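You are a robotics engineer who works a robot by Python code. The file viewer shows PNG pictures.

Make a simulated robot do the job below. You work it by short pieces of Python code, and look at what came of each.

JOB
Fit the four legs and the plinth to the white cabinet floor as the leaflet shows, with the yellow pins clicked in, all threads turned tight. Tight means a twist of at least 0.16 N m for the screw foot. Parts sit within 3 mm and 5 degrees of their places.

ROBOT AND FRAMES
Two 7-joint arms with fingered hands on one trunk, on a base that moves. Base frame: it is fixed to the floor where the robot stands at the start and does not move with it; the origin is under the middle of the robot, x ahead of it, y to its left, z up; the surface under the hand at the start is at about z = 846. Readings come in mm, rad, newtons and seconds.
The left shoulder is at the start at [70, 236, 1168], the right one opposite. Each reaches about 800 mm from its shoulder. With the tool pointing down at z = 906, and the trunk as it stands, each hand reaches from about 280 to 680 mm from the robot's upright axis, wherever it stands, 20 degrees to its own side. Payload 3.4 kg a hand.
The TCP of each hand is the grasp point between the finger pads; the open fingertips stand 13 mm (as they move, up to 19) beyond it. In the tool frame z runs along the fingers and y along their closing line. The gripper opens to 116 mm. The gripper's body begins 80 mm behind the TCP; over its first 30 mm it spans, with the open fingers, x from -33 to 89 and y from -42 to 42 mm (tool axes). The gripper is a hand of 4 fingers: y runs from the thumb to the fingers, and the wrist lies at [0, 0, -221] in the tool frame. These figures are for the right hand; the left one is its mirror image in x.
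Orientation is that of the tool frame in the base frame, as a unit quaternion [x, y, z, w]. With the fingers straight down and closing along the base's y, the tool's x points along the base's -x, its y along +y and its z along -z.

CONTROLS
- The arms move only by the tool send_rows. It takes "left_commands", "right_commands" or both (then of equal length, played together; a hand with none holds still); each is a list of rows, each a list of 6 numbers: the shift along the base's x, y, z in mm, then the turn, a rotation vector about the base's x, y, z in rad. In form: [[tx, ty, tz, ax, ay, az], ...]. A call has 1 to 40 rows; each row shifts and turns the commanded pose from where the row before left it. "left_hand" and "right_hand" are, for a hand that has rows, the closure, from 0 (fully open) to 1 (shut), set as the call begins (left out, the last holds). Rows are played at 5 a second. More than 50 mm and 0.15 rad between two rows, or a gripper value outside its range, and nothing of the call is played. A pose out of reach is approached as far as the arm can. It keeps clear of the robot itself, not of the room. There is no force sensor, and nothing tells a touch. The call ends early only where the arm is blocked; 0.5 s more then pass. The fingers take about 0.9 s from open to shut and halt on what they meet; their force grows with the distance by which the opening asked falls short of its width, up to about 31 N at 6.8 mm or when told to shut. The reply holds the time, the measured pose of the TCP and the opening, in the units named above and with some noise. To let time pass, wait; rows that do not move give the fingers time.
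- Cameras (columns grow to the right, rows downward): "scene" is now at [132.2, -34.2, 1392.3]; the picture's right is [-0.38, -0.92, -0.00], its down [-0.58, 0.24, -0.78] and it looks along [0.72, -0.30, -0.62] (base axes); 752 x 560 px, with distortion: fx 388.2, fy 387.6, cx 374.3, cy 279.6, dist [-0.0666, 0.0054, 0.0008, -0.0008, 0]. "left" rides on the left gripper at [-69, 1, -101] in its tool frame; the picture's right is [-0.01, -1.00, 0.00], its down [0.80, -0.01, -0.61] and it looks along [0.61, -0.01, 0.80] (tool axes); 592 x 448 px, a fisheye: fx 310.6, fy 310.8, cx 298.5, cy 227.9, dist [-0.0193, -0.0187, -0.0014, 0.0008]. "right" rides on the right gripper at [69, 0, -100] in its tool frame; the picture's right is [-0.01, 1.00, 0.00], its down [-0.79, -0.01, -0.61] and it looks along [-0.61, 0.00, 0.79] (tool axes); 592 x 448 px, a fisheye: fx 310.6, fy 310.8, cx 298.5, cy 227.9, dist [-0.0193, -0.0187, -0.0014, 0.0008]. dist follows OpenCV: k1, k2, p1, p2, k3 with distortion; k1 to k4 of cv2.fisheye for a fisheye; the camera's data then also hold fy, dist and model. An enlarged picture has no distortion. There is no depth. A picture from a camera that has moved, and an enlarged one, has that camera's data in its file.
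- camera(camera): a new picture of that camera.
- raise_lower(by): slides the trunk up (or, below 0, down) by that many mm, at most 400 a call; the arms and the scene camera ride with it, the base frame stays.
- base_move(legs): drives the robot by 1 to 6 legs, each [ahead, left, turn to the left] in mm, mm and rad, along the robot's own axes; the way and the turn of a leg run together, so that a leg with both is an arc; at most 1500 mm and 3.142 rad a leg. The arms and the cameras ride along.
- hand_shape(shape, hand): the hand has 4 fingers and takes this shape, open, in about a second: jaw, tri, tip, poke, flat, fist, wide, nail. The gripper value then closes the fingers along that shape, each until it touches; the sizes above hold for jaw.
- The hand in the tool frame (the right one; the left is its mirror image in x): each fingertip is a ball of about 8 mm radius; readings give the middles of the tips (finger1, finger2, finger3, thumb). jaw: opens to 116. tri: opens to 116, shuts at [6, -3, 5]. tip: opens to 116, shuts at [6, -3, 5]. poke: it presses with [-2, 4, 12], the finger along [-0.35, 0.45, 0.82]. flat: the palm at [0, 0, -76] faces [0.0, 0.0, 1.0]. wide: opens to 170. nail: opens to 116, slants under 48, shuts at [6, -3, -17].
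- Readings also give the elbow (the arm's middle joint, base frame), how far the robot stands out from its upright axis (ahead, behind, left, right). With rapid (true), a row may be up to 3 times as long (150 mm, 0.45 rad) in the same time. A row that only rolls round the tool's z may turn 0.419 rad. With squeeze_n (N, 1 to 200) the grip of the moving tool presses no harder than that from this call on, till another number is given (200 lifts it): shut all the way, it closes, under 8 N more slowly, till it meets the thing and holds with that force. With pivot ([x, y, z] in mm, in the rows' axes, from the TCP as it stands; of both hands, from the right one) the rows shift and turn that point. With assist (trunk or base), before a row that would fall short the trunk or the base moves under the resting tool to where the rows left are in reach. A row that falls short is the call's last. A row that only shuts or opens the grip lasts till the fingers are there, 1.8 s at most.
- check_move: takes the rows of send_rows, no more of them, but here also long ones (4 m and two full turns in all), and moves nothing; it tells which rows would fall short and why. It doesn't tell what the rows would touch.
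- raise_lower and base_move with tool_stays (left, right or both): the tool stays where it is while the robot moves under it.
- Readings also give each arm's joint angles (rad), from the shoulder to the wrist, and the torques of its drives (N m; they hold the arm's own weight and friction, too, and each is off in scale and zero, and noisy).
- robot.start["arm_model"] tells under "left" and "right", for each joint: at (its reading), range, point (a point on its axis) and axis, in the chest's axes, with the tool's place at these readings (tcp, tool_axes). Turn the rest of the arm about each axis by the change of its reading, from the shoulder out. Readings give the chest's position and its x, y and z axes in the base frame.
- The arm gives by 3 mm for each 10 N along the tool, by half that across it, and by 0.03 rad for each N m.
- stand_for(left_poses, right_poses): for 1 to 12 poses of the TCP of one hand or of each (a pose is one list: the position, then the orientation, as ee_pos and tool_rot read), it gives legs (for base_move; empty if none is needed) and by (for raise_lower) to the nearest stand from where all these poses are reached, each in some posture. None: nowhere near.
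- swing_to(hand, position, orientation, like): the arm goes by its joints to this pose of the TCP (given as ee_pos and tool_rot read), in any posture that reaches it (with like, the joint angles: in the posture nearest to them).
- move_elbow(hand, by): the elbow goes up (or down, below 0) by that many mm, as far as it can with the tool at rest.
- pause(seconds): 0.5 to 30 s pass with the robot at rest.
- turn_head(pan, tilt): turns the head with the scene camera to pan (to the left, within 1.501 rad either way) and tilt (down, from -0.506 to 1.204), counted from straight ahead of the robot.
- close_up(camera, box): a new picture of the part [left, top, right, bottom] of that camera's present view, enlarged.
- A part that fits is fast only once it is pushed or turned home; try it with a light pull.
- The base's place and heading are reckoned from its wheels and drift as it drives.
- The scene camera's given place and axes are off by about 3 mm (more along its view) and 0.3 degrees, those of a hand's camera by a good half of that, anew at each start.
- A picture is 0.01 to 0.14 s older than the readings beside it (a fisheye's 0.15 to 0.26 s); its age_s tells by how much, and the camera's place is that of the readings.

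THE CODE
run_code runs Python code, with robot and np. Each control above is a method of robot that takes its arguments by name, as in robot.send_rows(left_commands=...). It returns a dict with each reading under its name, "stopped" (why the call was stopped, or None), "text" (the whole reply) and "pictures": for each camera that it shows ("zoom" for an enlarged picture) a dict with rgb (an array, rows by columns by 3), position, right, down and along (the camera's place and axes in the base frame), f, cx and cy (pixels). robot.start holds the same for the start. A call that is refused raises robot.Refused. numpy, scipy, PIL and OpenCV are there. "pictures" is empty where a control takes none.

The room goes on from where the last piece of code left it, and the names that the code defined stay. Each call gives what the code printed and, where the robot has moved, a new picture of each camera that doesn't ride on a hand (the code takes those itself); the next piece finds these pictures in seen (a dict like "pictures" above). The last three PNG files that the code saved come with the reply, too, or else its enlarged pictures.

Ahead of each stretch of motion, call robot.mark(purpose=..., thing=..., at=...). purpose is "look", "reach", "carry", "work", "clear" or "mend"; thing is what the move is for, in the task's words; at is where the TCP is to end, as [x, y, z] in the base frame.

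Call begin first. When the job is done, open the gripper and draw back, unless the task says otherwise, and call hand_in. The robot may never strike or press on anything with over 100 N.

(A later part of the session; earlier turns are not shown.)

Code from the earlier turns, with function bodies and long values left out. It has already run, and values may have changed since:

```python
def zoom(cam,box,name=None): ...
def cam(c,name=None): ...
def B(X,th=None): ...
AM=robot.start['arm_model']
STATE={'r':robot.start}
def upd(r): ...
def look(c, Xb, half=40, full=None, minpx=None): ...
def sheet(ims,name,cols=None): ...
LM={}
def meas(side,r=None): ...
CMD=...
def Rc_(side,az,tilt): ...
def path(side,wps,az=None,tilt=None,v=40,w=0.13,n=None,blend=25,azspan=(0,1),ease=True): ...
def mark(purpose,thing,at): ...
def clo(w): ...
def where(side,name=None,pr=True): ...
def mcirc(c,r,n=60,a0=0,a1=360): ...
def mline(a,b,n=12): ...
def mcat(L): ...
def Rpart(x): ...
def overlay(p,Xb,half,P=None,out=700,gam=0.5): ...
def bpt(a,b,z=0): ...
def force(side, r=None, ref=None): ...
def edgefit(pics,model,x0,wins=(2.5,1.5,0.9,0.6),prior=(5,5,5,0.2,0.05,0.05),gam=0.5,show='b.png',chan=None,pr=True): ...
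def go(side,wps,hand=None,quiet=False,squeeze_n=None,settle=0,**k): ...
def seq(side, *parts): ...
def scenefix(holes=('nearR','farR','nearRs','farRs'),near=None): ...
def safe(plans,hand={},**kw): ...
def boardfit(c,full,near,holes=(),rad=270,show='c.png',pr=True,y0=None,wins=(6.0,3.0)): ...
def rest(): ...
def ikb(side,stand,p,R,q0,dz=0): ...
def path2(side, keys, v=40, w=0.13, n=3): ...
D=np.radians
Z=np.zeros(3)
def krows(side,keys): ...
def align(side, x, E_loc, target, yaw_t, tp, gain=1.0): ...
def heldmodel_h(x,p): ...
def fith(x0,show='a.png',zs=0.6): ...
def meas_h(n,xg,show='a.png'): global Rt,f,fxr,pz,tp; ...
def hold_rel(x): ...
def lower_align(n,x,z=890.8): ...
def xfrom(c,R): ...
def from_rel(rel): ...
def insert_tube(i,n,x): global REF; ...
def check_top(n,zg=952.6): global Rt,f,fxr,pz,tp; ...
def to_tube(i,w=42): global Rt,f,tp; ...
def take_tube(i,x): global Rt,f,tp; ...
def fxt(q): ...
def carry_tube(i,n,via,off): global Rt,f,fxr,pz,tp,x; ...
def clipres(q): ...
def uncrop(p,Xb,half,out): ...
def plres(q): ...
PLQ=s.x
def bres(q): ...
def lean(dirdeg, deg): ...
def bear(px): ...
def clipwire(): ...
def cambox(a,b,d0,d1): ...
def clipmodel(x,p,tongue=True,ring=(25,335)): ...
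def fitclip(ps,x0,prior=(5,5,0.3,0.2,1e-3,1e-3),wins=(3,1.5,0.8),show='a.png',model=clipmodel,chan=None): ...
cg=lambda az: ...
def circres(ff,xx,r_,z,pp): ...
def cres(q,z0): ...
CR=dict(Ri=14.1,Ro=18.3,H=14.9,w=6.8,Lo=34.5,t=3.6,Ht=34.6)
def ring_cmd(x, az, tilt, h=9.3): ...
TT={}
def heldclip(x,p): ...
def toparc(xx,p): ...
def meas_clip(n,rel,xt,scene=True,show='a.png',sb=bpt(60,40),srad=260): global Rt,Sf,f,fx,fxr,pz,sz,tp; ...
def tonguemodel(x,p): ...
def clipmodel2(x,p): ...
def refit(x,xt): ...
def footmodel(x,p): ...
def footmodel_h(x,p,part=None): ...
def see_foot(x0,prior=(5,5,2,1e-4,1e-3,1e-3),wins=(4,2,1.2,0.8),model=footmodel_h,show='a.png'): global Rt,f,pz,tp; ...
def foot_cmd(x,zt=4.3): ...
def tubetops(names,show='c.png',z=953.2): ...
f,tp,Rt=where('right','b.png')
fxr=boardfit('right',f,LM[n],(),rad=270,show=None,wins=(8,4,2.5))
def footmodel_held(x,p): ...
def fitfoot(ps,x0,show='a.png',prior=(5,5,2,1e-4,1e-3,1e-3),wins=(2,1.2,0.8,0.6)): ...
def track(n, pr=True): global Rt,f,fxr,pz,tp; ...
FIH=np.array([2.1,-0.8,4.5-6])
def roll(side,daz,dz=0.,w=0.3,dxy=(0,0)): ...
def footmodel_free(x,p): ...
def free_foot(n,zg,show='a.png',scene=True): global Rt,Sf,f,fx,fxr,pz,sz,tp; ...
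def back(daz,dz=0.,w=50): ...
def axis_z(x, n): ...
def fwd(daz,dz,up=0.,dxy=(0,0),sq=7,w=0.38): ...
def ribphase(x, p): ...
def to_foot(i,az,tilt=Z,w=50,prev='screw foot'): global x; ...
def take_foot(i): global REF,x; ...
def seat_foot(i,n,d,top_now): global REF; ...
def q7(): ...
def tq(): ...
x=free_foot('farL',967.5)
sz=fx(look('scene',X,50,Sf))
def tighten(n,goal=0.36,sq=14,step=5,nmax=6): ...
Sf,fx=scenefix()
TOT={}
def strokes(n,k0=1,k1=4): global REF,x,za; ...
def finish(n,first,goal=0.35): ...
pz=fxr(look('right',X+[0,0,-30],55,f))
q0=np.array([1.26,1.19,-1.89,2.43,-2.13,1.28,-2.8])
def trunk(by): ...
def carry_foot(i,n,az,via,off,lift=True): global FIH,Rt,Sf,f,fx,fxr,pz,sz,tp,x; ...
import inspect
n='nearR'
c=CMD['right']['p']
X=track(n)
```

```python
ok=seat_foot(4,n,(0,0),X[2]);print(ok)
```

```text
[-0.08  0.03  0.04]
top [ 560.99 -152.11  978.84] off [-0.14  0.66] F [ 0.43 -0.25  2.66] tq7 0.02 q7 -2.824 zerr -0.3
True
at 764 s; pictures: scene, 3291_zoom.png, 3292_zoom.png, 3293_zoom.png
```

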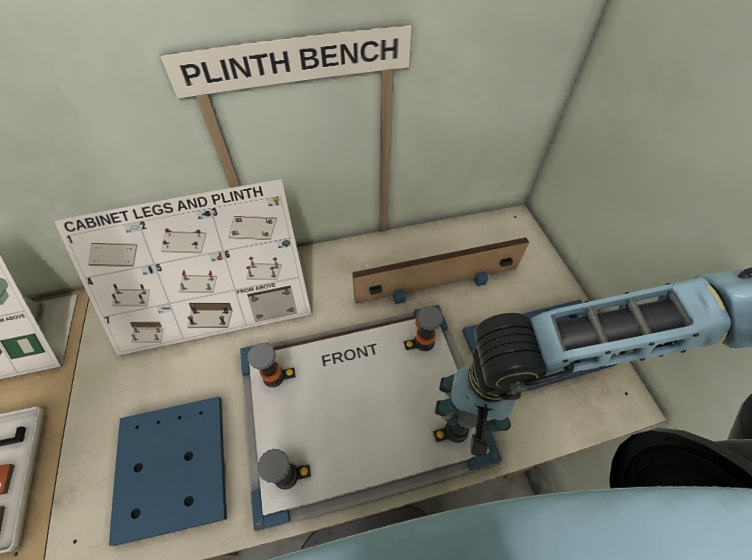

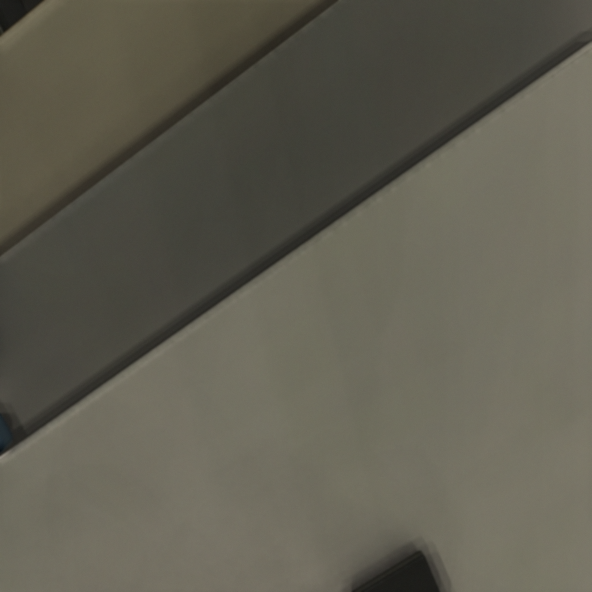

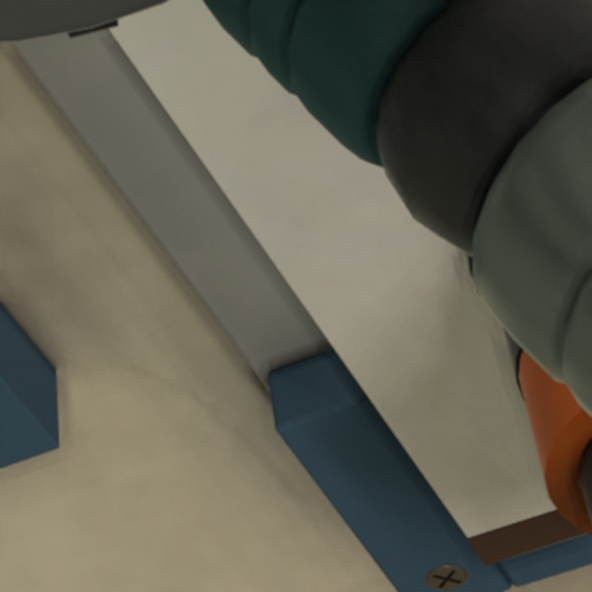

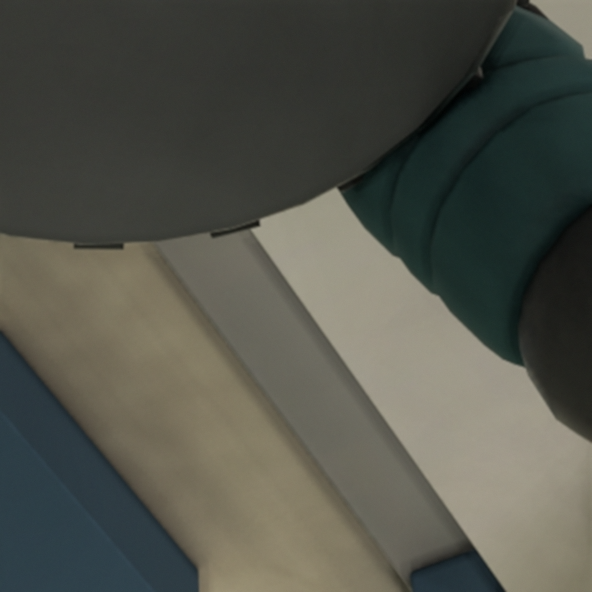

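```python
ok=strokes(n);print(ok,TOT)
```

```text
stroke end tq7 0.06 q7 2.735 F [ 1.25  0.45 -2.69]
pose [ 561.24 -153.8   976.57] yaw -0.00 tilt -0.00 0.00 deg med [0.15]
middle in tool [ 0.94 -2.19  6.53]
1 330 top on axis 977.9659864767407 q7 -2.742 zerr 0.1027199912909964
  stroke end: tq7 0.01 q7 2.731 w 28.7 F [ 0.27  0.65 -0.24] zerr -0.3 t 776.8
pose [ 561.32 -152.96  973.91] yaw -0.00 tilt -0.00 0.00 deg med [0.18]
middle in tool [ 1.31 -1.03  5.06]
2 655 top on axis 974.6483462240276 q7 -2.738 zerr -0.9214414954157064
  stroke end: tq7 0.07 q7 2.754 w 29.5 F [ 0.32 -0.35  1.34] zerr -1.7 t 786.9
pose [ 562.04 -156.89  971.13] yaw 0.00 tilt -0.00 0.00 deg med [0.16]
middle in tool [ 1.52 -0.93  5.17]
3 979 top on axis 976.0347783886976 q7 -2.737 zerr -2.0087487372061332
  stroke end: tq7 0.04 q7 2.733 w 30.8 F [ 1.35  0.72 -2.6 ] zerr -2.2 t 797.0
pose [ 560.44 -152.38  970.14] yaw 0.00 tilt 0.00 -0.00 deg med [0.16]
middle in tool [0.74 0.51 5.48]
4 1304 top on axis 970.5354322975403 q7 -1.246 zerr -0.7251066324578233
True {'nearL': np.float64(1286.920503643342), 'nearR': np.float64(1304.1092374972668)}
at 801 s; pictures: scene, a.png
```

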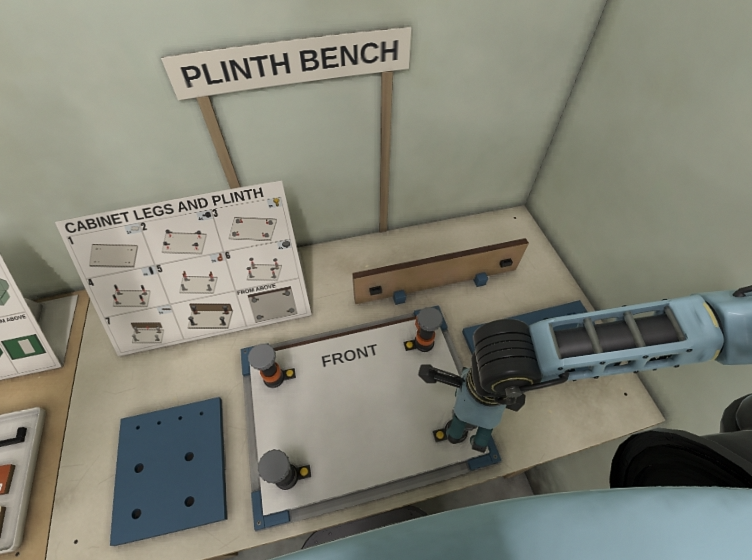

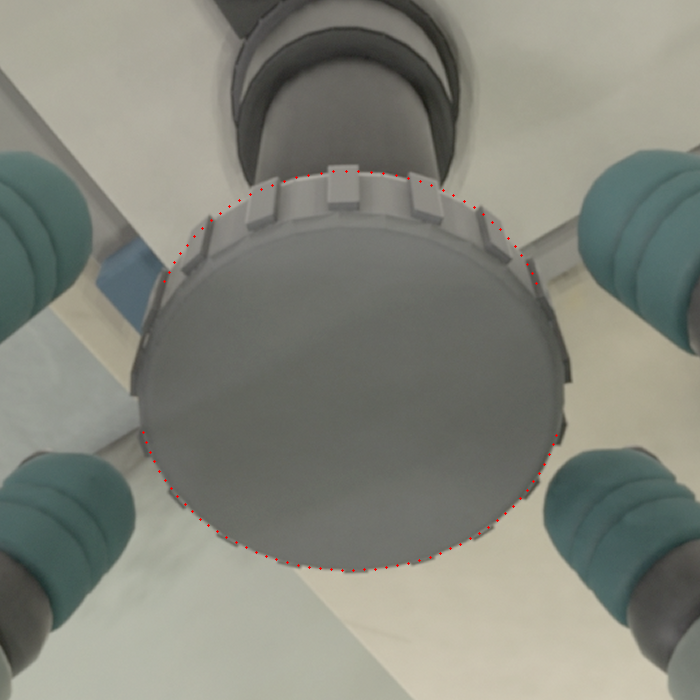

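```python
ok=finish(n,1430-TOT[n]);print(ok)
```

```text
stroke end: tq7 0.08 q7 0.887 w 29.6 F [1.1  0.63 1.71] zerr -2.5 t 804.7
    1450 tq7 0.25 w 29.4
    1457 tq7 0.35 w 29.4
holds 0.29
True
at 807 s; pictures: scene
```

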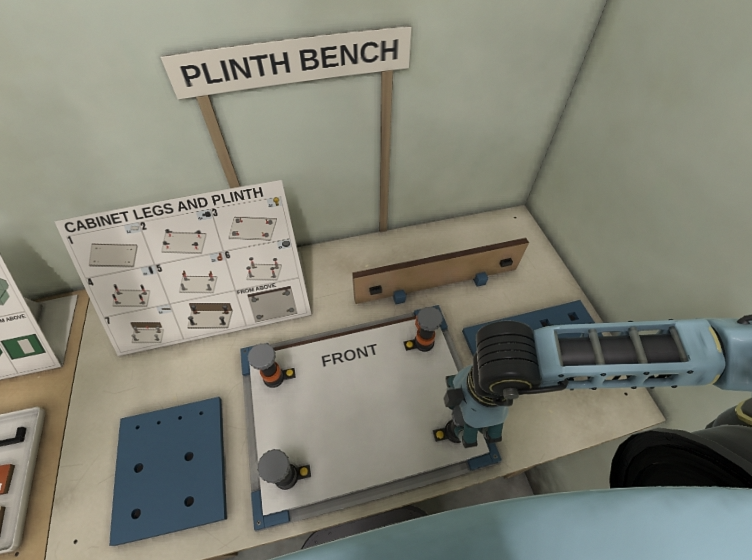

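```python
safe({'right':roll('right',-D(6),-0.04,w=0.2)},quiet=True);print(tq(),STATE['r']['right_grip_width']);rest();print(tq(),CMD['right'],np.degrees(CMD['right']['az']),q7())
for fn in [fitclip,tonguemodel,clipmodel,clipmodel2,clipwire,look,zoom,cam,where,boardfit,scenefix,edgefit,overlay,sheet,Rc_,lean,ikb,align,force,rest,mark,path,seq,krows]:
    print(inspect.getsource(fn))
```

```text
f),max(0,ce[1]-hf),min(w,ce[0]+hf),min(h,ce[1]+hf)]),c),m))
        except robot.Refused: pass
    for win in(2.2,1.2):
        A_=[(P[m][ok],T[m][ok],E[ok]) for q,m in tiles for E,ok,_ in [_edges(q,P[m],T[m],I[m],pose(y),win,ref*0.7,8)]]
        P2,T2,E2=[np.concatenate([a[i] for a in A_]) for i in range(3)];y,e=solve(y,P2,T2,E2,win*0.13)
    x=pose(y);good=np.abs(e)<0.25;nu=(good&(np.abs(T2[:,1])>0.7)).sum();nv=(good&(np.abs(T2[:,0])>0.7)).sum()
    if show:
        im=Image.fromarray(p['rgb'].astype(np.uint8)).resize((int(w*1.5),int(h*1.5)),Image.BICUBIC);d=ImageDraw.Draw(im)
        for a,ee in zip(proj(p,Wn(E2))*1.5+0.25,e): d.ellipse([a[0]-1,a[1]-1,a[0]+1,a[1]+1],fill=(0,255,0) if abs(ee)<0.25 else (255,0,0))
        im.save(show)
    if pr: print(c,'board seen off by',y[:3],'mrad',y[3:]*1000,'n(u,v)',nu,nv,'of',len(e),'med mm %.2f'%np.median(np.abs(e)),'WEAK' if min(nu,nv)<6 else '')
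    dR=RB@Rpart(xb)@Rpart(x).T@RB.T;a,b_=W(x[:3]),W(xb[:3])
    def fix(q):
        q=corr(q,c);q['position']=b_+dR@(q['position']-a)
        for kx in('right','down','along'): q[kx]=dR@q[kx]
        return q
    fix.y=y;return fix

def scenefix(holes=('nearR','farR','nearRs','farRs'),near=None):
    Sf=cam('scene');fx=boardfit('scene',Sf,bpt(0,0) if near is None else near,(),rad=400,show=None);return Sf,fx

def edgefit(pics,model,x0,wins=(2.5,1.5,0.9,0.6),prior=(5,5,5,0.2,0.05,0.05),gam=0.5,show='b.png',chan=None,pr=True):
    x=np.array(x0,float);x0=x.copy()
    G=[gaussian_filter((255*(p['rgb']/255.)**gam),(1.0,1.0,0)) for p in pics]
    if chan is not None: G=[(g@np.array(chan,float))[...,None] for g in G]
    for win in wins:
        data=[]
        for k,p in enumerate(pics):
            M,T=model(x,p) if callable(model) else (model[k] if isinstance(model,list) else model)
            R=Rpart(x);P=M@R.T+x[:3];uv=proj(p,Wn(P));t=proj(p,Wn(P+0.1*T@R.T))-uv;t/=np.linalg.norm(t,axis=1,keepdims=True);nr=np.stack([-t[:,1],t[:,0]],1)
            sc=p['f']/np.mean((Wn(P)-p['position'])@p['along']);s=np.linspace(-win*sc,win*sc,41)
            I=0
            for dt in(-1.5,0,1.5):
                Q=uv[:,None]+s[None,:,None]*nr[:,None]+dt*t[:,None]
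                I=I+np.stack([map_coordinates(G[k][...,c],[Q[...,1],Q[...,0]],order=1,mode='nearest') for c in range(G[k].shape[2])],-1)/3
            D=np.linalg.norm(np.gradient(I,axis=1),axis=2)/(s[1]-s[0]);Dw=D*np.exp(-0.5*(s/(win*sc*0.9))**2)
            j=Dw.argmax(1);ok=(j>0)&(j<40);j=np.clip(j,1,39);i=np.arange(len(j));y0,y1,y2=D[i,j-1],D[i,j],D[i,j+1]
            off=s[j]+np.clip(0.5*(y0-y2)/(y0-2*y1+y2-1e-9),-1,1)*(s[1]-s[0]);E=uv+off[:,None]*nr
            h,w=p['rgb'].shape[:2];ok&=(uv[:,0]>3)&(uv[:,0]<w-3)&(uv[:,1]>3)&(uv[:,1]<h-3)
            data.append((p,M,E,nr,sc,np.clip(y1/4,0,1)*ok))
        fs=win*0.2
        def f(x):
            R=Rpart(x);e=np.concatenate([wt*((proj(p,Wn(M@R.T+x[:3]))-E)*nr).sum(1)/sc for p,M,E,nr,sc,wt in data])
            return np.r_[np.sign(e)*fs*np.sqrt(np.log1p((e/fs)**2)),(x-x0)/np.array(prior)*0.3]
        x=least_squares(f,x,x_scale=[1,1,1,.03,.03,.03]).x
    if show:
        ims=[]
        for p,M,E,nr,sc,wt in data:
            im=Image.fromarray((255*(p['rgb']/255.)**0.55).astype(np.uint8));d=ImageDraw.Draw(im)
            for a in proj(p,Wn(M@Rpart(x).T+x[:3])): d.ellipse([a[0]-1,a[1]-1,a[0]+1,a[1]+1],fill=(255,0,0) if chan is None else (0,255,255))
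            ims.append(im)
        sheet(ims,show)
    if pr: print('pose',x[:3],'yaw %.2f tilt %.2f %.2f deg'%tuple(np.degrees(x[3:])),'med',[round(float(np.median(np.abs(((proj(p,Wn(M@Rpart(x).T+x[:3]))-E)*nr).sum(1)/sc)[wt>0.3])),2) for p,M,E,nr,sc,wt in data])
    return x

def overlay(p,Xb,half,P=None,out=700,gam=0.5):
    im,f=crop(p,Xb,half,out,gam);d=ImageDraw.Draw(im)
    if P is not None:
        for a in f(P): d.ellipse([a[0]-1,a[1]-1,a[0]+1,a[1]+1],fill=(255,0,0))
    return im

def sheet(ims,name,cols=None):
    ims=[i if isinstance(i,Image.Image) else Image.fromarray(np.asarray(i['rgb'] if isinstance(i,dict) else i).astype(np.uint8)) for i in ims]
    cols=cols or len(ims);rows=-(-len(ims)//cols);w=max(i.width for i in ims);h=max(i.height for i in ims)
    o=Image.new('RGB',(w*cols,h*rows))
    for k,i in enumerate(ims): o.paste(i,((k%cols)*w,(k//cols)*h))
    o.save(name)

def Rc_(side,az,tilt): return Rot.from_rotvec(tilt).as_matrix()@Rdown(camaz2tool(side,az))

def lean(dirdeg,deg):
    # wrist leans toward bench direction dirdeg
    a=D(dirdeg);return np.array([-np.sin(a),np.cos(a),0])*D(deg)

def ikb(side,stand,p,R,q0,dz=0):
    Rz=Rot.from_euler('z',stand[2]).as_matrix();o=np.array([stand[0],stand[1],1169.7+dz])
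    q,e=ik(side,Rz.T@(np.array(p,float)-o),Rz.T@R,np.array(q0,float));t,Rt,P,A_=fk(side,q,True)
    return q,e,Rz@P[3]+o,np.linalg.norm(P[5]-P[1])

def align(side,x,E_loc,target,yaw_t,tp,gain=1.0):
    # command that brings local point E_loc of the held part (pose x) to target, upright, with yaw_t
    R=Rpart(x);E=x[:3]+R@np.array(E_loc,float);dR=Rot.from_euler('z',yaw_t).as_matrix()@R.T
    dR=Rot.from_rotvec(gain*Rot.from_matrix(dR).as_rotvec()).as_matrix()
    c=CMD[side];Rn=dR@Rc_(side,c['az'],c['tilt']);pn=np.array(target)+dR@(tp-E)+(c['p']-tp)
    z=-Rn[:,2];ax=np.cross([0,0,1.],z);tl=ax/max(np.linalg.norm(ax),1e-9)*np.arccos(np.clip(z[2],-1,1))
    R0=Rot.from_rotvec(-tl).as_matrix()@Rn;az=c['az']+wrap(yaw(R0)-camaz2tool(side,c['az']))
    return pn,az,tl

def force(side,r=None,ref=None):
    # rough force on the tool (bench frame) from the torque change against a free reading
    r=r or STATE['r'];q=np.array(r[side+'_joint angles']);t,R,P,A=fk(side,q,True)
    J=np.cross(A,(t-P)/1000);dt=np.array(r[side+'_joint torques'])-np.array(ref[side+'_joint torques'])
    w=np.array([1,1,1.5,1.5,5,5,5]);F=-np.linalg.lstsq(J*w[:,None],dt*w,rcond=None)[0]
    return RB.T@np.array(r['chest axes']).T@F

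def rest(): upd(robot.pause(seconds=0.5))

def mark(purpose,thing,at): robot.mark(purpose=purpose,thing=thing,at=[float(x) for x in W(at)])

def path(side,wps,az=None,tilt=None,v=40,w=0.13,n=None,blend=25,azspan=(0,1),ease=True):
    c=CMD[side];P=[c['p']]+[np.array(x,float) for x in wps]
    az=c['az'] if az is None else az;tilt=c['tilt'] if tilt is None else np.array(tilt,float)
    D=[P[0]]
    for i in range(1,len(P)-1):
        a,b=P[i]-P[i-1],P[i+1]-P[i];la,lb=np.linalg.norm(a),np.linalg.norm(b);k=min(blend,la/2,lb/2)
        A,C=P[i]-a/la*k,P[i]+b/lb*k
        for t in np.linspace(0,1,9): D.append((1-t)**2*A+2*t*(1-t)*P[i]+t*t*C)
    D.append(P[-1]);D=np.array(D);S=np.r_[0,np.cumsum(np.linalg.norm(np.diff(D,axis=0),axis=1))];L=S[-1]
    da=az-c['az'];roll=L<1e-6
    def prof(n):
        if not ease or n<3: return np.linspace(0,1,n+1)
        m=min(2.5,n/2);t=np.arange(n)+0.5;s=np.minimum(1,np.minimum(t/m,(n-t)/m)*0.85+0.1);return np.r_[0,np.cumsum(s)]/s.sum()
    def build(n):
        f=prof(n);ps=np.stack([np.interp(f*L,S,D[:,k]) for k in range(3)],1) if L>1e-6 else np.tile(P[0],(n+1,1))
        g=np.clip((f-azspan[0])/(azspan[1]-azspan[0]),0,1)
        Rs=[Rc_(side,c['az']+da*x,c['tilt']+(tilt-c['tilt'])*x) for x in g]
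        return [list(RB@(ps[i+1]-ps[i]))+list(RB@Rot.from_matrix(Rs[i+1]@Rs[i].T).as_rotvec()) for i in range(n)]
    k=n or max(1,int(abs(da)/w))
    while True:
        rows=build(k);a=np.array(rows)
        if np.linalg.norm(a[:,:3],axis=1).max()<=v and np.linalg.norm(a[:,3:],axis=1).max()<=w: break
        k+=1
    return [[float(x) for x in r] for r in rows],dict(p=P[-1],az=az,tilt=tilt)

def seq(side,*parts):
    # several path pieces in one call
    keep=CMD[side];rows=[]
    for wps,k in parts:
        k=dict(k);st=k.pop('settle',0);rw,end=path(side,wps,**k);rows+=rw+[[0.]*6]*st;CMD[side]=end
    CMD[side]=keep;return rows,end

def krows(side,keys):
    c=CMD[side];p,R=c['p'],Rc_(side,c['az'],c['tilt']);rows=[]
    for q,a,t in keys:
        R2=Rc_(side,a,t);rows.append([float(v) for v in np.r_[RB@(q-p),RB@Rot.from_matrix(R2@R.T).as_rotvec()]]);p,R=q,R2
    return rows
at 809 s; pictures: scene
```

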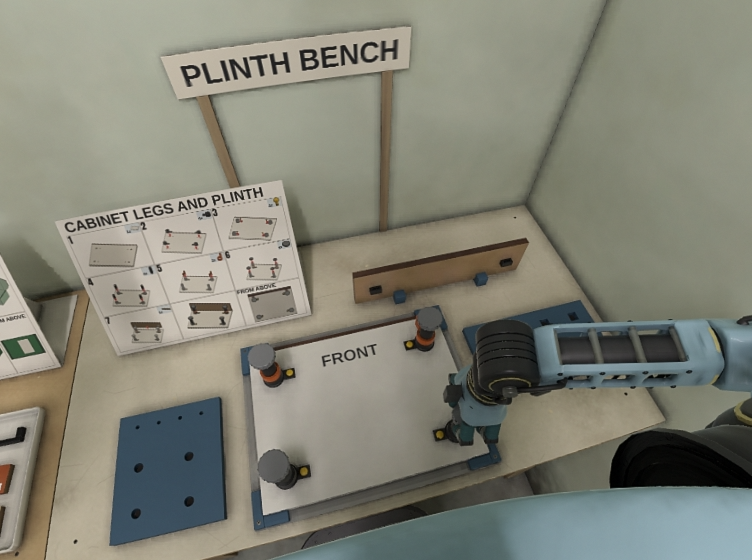

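```python
print(tq(),STATE['r']['right_grip_width'],CMD['right'],np.degrees(CMD['right']['az']),q7())
print(CR,PLQ)
```

```text
0.35 29.4 {'p': array([ 562.36, -151.68,  968.03]), 'az': np.float64(4.494082709206716), 'tilt': array([0., 0., 0.])} 257.4919720202637 1.424
{'Ri': 14.1, 'Ro': 18.3, 'H': 14.9, 'w': 6.8, 'Lo': 34.9, 't': 3.9, 'Ht': 34.6} [ 881.87 -238.66  848.38   -0.01  199.31   98.47   15.42   12.68   11.49   54.65   41.05    3.17    8.56    7.54]
at 809 s; pictures: none, as the robot has not moved
```

```python
z1=zoom('scene',[95,280,315,360]);Sf,fx=scenefix()
a=fx(look('scene',[765,157,905],50,Sf,minpx=32));b=fx(look('scene',[765,-153,905],50,Sf,minpx=32))
sheet([z1],'a.png')
W0=clipwire()[0]
sheet([overlay(a,[760,157,915],60,W0+[747.34,157.04,888],out=700,gam=0.6),overlay(b,[760,-153,915],60,W0+[745.98,-152.95,888],out=700,gam=0.6)],'b.png')
pl=fx(zoom('scene',[345,215,540,335]));sheet([pl],'c.png')
```

```text
scene board seen off by [ 0.08 -0.59 -0.44] mrad [-1.29 -0.01  2.83] n(u,v) 205 153 of 358 med mm 0.02
at 809 s; pictures: a.png, b.png, c.png
```

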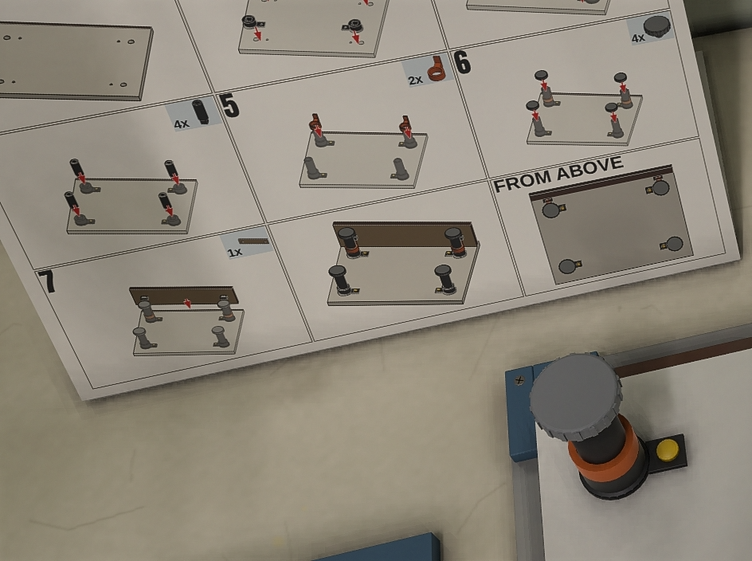

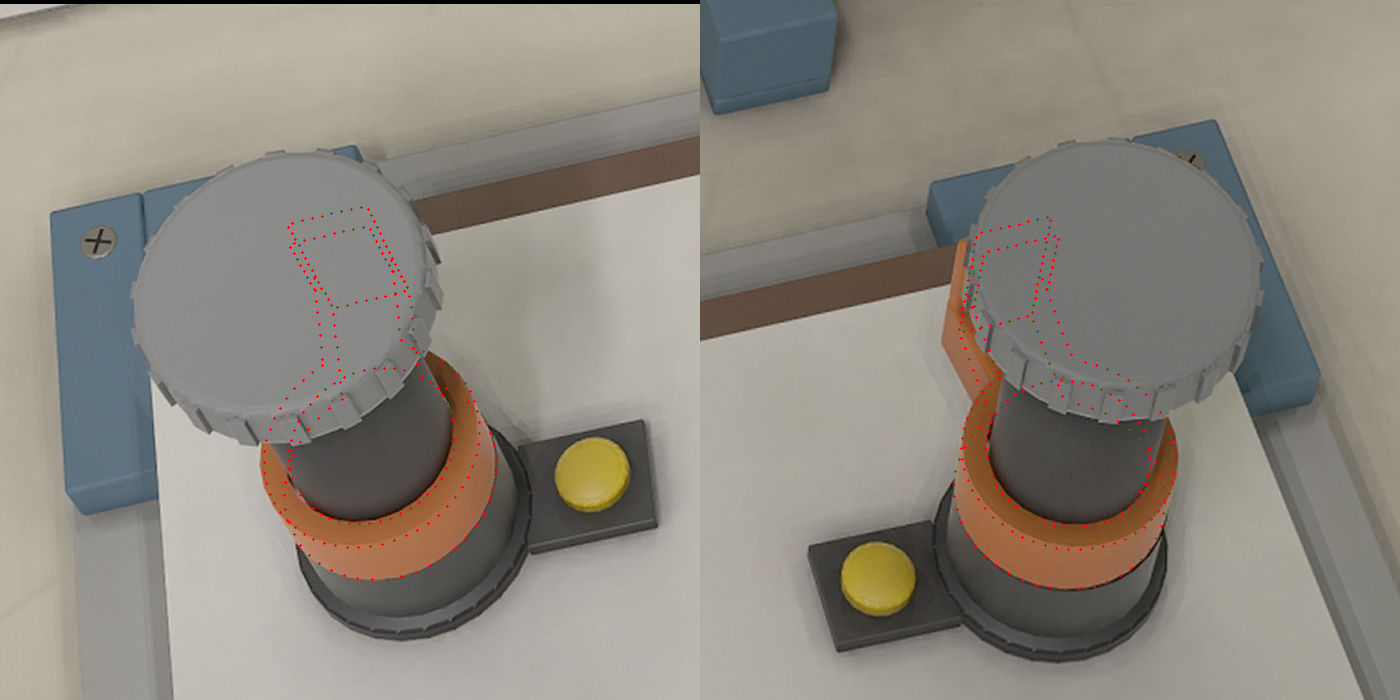

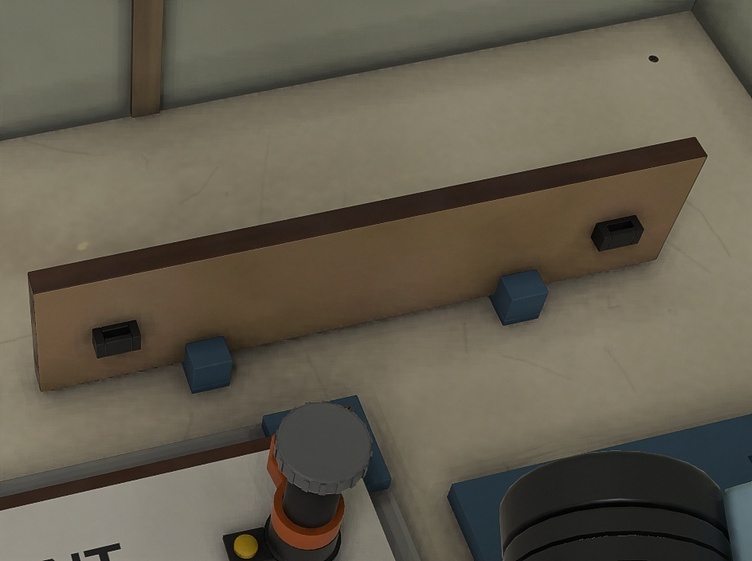

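```python
r=STATE['r'];print(B(Sf['position']),B(r['chest position']),r.get('stands out') , [k for k in r if 'out' in k or 'elbow' in k])
print(r['text'][-1500:])
q0=r['right_joint angles'];st=(303.4,58.3,0.)
for dz in (20,70,120):
    q=q0
    for nm,p,az in [('aboveR',(800,-153,1000),360),('cal',(793,-153,902),360),('pl270',(890,-239,930),270),('pl450',(890,-239,930),450),('hi270',(793,2,1010),270),('hi450',(793,2,1010),450),('end270',(793,2,945),270),('calL',(794,157,902),360)]:
        q,e,el,dw=ikb('right',st,p,Rc_('right',D(az),np.zeros(3)),q0,dz);print(dz,nm,np.round(q,2),np.round(e,2),el,round(dw))
```

```text
[ 424.55   36.32 1592.9 ] [ 302.79   54.5  1391.2 ] [473.0, 263.0, 570.0, 538.0] ['left_elbow', 'right_elbow', 'stands out']
clock: 808.5
left_ee_pos: [823.9, -70.1, 1220.7]
left_tool_rot: [0.742, 0.67, 0.0, -0.001]
left_grip_width: 0.1
left_shape: nail
left_fingertips: [[-19.4, 4.0, -18.4], [19.1, 5.9, -17.9], [19.0, -5.5, -17.4], [-18.9, -4.1, -18.1]]
left_joint angles: [2.206, 1.438, -2.084, 1.981, -1.452, 1.648, -2.087]
left_joint torques: [6.72, -5.4, 6.09, -0.43, -0.02, 0.06, 0.07]
left_elbow: [676.5, 197.8, 1414.5]
right_ee_pos: [362.7, -453.7, 965.5]
right_tool_rot: [-0.36, 0.933, -0.001, 0.002]
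right_grip_width: 29.4
right_shape: jaw
right_fingertips: [[18.8, 20.3, 4.1], [-19.4, 20.9, 4.0], [-18.7, -22.0, 4.3], [18.6, -21.4, 4.1]]
right_joint angles: [0.48, 1.152, -1.295, 2.344, -2.393, 1.349, 1.424]
right_joint torques: [4.38, 4.93, 3.16, 3.02, 0.04, -0.01, 0.35]
right_elbow: [105.9, -601.3, 1275.2]
trunk travel left (down, up): [-898.0, 42.0]
robot x, y, heading: [279.1, -132.2, -0.633]
stands out: [473.0, 263.0, 570.0, 538.0]
chest position: [276.5, -134.9, 1391.2]
chest axes: [[0.8066, -0.5911, -0.0016], [0.5911, 0.8066, -0.0004], [0.0015, -0.0006, 1.0]]
head pan, tilt: [-0.251, 0.948]
20 aboveR [ 1.25  0.76 -1.05  1.67 -1.78  1.88 -0.75] 0.0 [ 580.65 -346.21 1135.28] 431
20 cal [ 1.1   0.79 -1.16  1.68 -1.89  1.66 -0.76] 0.0 [ 563.95 -353.08 1104.43] 428
20 pl270 [ 1.22  0.63 -1.04  1.08 -1.97  1.7   0.35] 0.0 [ 597.08 -318.17 1122.51] 524
20 pl450 [ 0.96  0.23 -0.09  1.01 -2.86  1.98  3.  ] 2.59 [ 605.8 -237.2 1060.1] 533
20 hi270 [ 1.28  0.31 -1.07  1.51 -1.89  1.95  1.07] 0.0 [ 632.42 -235.31 1127.37] 460
20 hi450 [ 2.19  0.22 -2.57  1.33 -0.22  1.07  3.  ] 12.71 [ 604.71 -220.18 1328.75] 489
20 end270 [ 1.17  0.33 -1.12  1.52 -1.98  1.84  1.05] 0.0 [ 621.97 -240.66 1097.2 ] 459
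20 calL [ 1.24 -0.2  -1.28  0.92 -2.04  1.64 -0.51] 0.0 [ 622.37  -94.65 1114.02] 543
70 aboveR [ 1.17  0.77 -1.11  1.67 -1.84  1.77 -0.77] 0.0 [ 572.99 -349.46 1169.12] 430
70 cal [ 1.04  0.78 -1.22  1.63 -1.94  1.55 -0.78] 0.0 [ 560.48 -349.25 1140.09] 438
70 pl270 [ 1.14  0.61 -1.07  1.03 -1.99  1.6   0.33] 0.0 [ 594.28 -312.79 1154.56] 530
70 pl450 [ 0.89  0.22 -0.09  0.96 -2.86  1.86  3.  ] 2.42 [ 597.17 -235.39 1094.88] 539
70 hi270 [ 1.19  0.33 -1.11  1.52 -1.96  1.87  1.05] 0.0 [ 624.51 -239.89 1153.79] 458
70 hi450 [ 0.55 -0.15 -0.1   1.63 -2.86  2.01  3.  ] 12.72 [ 537.79 -133.1  1025.78] 438
70 end270 [ 1.09  0.33 -1.16  1.49 -2.05  1.75  1.02] 0.0 [ 613.29 -241.01 1126.71] 464
70 calL [ 1.17 -0.23 -1.32  0.83 -2.09  1.55 -0.55] 0.0 [ 613.21  -87.38 1144.93] 551
120 aboveR [ 1.1   0.77 -1.16  1.65 -1.89  1.66 -0.78] 0.0 [ 567.4  -349.11 1204.17] 435
120 cal [ 0.98  0.74 -1.28  1.54 -1.99  1.44 -0.81] 0.0 [ 559.15 -341.35 1175.37] 454
120 pl270 [ 1.08  0.56 -1.09  0.94 -2.02  1.49  0.29] 0.0 [ 593.9  -301.42 1187.87] 541
120 pl450 [ 0.86  0.21 -0.1   0.85 -2.86  1.72  3.  ] 2.17 [ 593.08 -232.19 1137.5 ] 550
120 hi270 [ 1.11  0.33 -1.15  1.5  -2.03  1.77  1.03] 0.0 [ 615.91 -241.27 1182.62] 462
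120 hi450 [ 0.53 -0.14 -0.1   1.55 -2.86  2.01  3.  ] 11.53 [ 533.75 -136.01 1072.14] 454
120 end270 [ 1.02  0.32 -1.2   1.43 -2.11  1.65  0.99] 0.0 [ 604.71 -237.59 1158.33] 474
120 calL [ 1.09 -0.29 -1.34  0.67 -2.14  1.43 -0.62] 0.0 [ 599.97  -71.06 1180.08] 564
at 809 s; pictures: none, as the robot has not moved
```

```python
mark('clear','screw foot 4',[562,-152,1000])
safe({'right':roll('right',D(4),-0.5,w=0.1)},quiet=True)
c=CMD['right'];Z=np.zeros(3)
rows,end=path2('right',[(c['p']+[0,0,25],c['az'],Z),(np.array([620,-152,1060.]),D(280),Z),(np.array([803,-153,1150.]),D(360),Z)],v=40,w=0.13)
rows=[[0.]*6]*2+rows
print(robot.check_move(right_commands=rows)['text'][:200],len(rows))
safe({'right':([[0.]*6]*2,dict(c))},{'right':clo(50)},quiet=True);print(STATE['r']['right_grip_width'],tq())
mark('reach','right plinth clip',[803,-153,1150])
safe({'right':(rows[2:],end)});rest()
f,tp,Rt=where('right','a.png')
```

```text
every row is in reach
right fingertips at the last pose, as now bent (base frame): [[560.0, -624.0, 1144.0], [528.0, -603.0, 1144.0], [554.0, -568.0, 1144.0], [584.0, -591.0, 1144.0]] 23
51.0 0.01
right t 815.4 cmd [ 803. -153. 1150.] az360.0 err [-0.7   0.26 -3.2 ] rot(mrad) [-2.52  1.28  5.58] w 50.9 
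   q [ 1.19  0.77 -1.14  1.68 -1.83  1.75 -0.75] tq [11.47  1.31  5.73  0.86 -0.17 -0.11  0.03] elbow [ 574.97 -351.78 1325.  ]
right camTCP [ 801.61 -152.56 1147.68] err [-1.39  0.44 -2.32] rot [-1.18 -0.91  2.14]
at 816 s; pictures: scene, a.png
```

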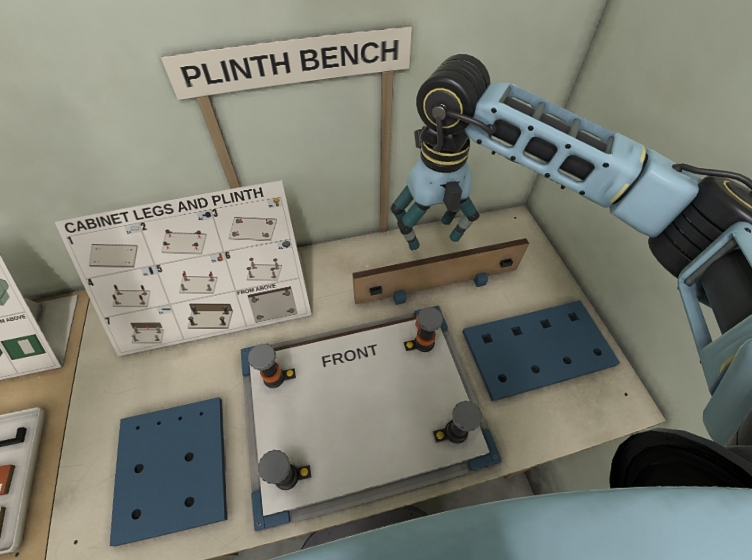

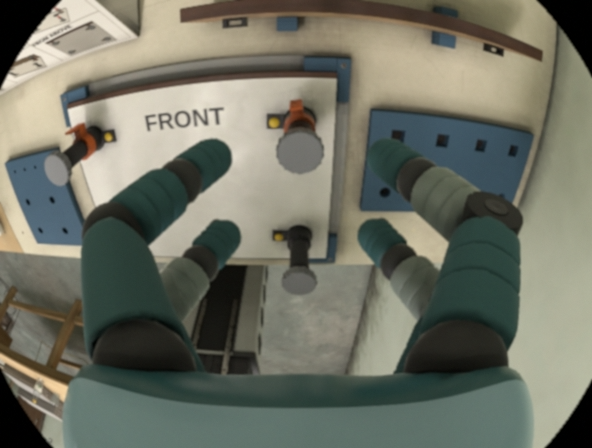

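```python
fxr=boardfit('right',f,bpt(0,0),(),rad=400,show='c.png',wins=(8,4,2.5))
pR=fxr(look('right',[770,-153,905],40,f));pL=fxr(look('right',[770,157,905],40,f,minpx=30))
W0=clipwire()[0]
sheet([overlay(pL,[768,157,908],42,W0+[747.34,157.04,888],out=750,gam=0.6),overlay(pR,[768,-153,908],42,W0+[745.98,-152.95,888],out=750,gam=0.6)],'a.png')
lL=fxr(look('right',[875,-84,900],30,f));lR=fxr(look('right',[875,-394,900],30,f))
sheet([overlay(lL,[877,-84,900],25,None,out=750,gam=0.4),overlay(lR,[875,-394,900],25,None,out=750,gam=0.4)],'b.png')
HI=dict(f=f,fxr=fxr,pR=pR,pL=pL,lL=lL,lR=lR,tp=tp,Rt=Rt)
```

```text
right board seen off by [ 1.23  0.23 -1.64] mrad [-2.89  0.43 -0.03] n(u,v) 164 151 of 315 med mm 0.03
at 816 s; pictures: c.png, a.png, b.png
```

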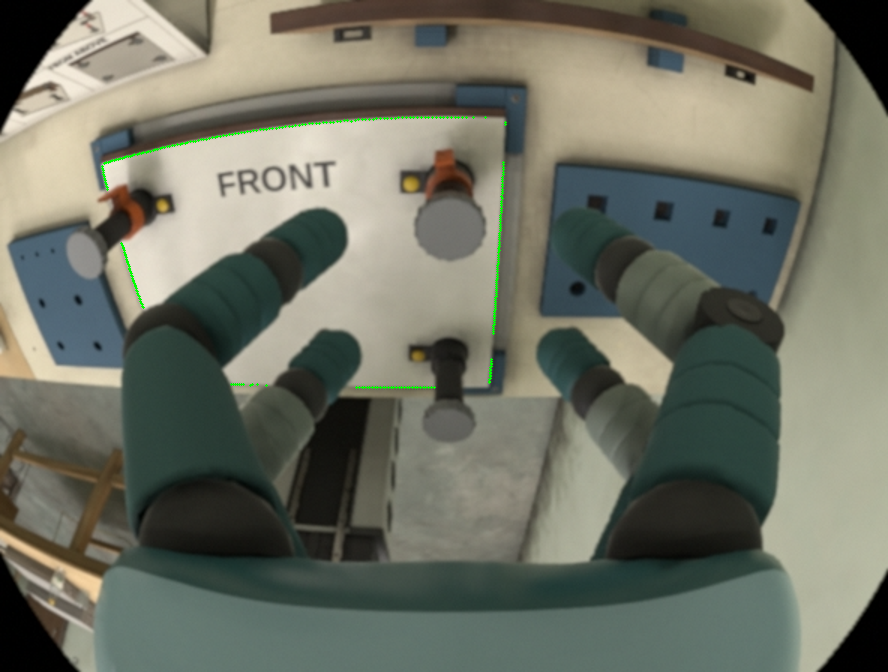

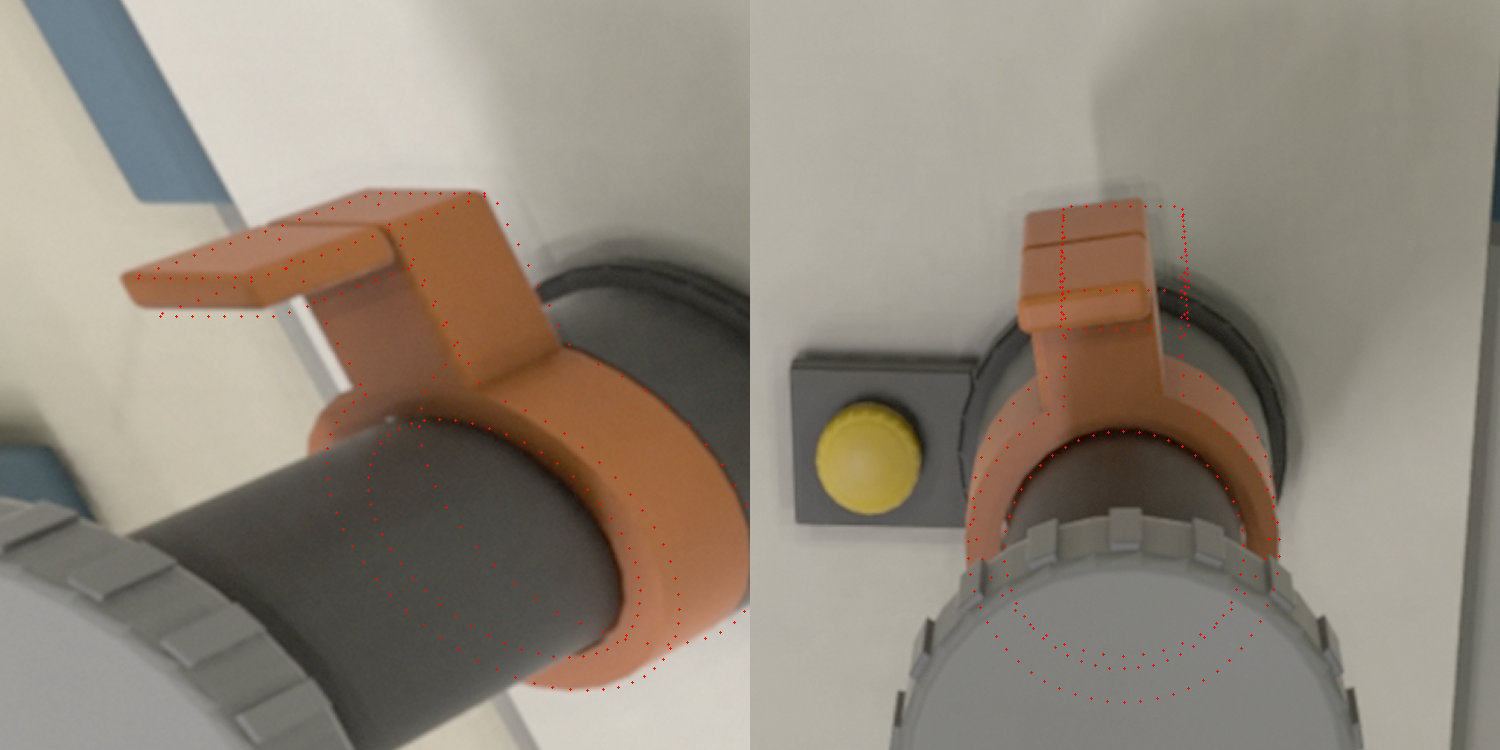

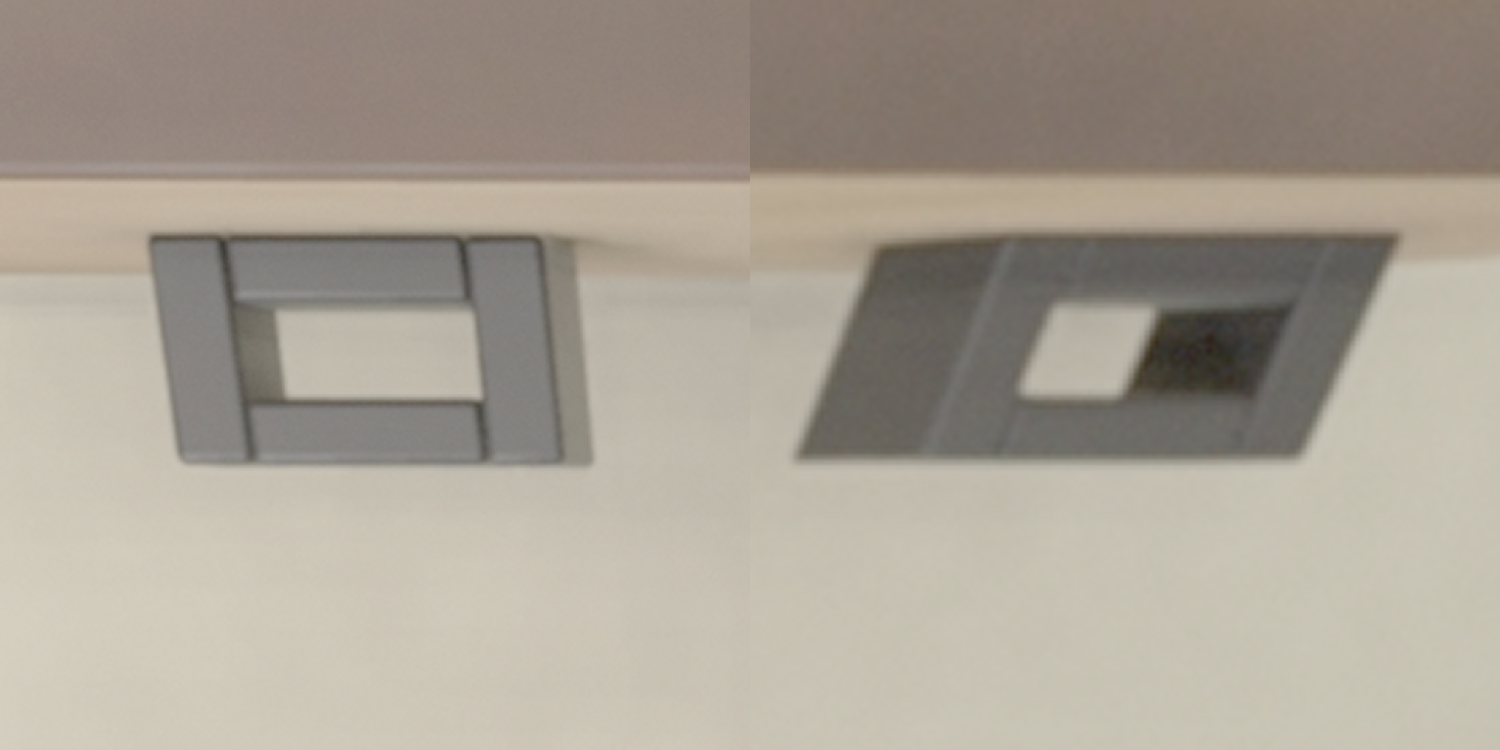

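```python
def clipside(x,p):
    # clip seen from its outer side and from -y
    c=CR;H=c['H'];Lo=c['Lo'];w=c['w'];Li=Lo-c['t'];Ht=c['Ht'];v=Rpart(x).T@(B(p['position'])-x[:3]);az=np.degrees(np.arctan2(v[1],v[0]));s=np.sign(v[1])
    return mcat([mline((Lo-0.1,-s*(w-0.1),1),(Lo-0.1,-s*(w-0.1),Ht-1),20),mline((Lo-0.1,-w+1,0.1),(Lo-0.1,w-1,0.1),12),mline((Li+0.1,-w+1,Ht-0.1),(Li+0.1,w-1,Ht-0.1),12),
      mline((Li+0.5,-s*w,Ht-0.1),(Lo-0.5,-s*w,Ht-0.1),5),mline((Li+0.1,s*(w-0.1),H+6),(Li+0.1,s*(w-0.1),Ht-1),10),mline((22,s*(w-0.1),0.1),(Lo-1,s*(w-0.1),0.1),12),mline((23,-s*(w-0.1),H-0.1),(Li-1,-s*(w-0.1),H-0.1),8),
      mcirc((0,0,0),c['Ro'],20,az-45,az+25),mcirc((0,0,H),c['Ro'],10,az-130,az-100),mcirc((0,0,H),c['Ro'],8,az+105,az+130)])
xL=fitclip([pL],[747.34,157.04,888,D(4),0,0],prior=(1,1,0.3,0.2,1e-3,1e-3),model=clipside,show='a.png',wins=(2.5,1.5,0.8,0.6))
xR=fitclip([pR],[745.98,-152.95,888,D(7),0,0],prior=(1,1,0.3,0.2,1e-3,1e-3),model=tonguemodel,show='b.png',wins=(2,1.2,0.8,0.6))
def tongue(x): return x[:3]+Rpart(x)@[CR['Lo']-CR['t']/2,0,CR['Ht']]
print(tongue(xL),tongue(xR),tongue(xL)-tongue(xR),TT)
```

```text
pose [748.02 157.68 888.16] yaw 0.24 tilt -0.00 -0.00 deg med [0.07]
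pose [ 746.62 -152.71  888.05] yaw 7.04 tilt -0.00 -0.00 deg med [0.1]
[780.97 157.82 922.76] [ 779.31 -148.67  922.65] [  1.65 306.49   0.11] {'farL': array([747.3 , 157.34, 953.2 ,   0.  ,   0.  ,  -0.  ]), 'farR': array([ 746.81, -153.28,  953.2 ,   -0.  ,   -0.  ,   -0.  ]), 'nearL': array([561.86, 158.27, 953.2 ,   0.  ,   0.  ,  -0.  ]), 'nearR': array([ 561.13, -152.77,  953.2 ,   -0.  ,   -0.  ,   -0.  ])}
at 816 s; pictures: a.png, b.png
```

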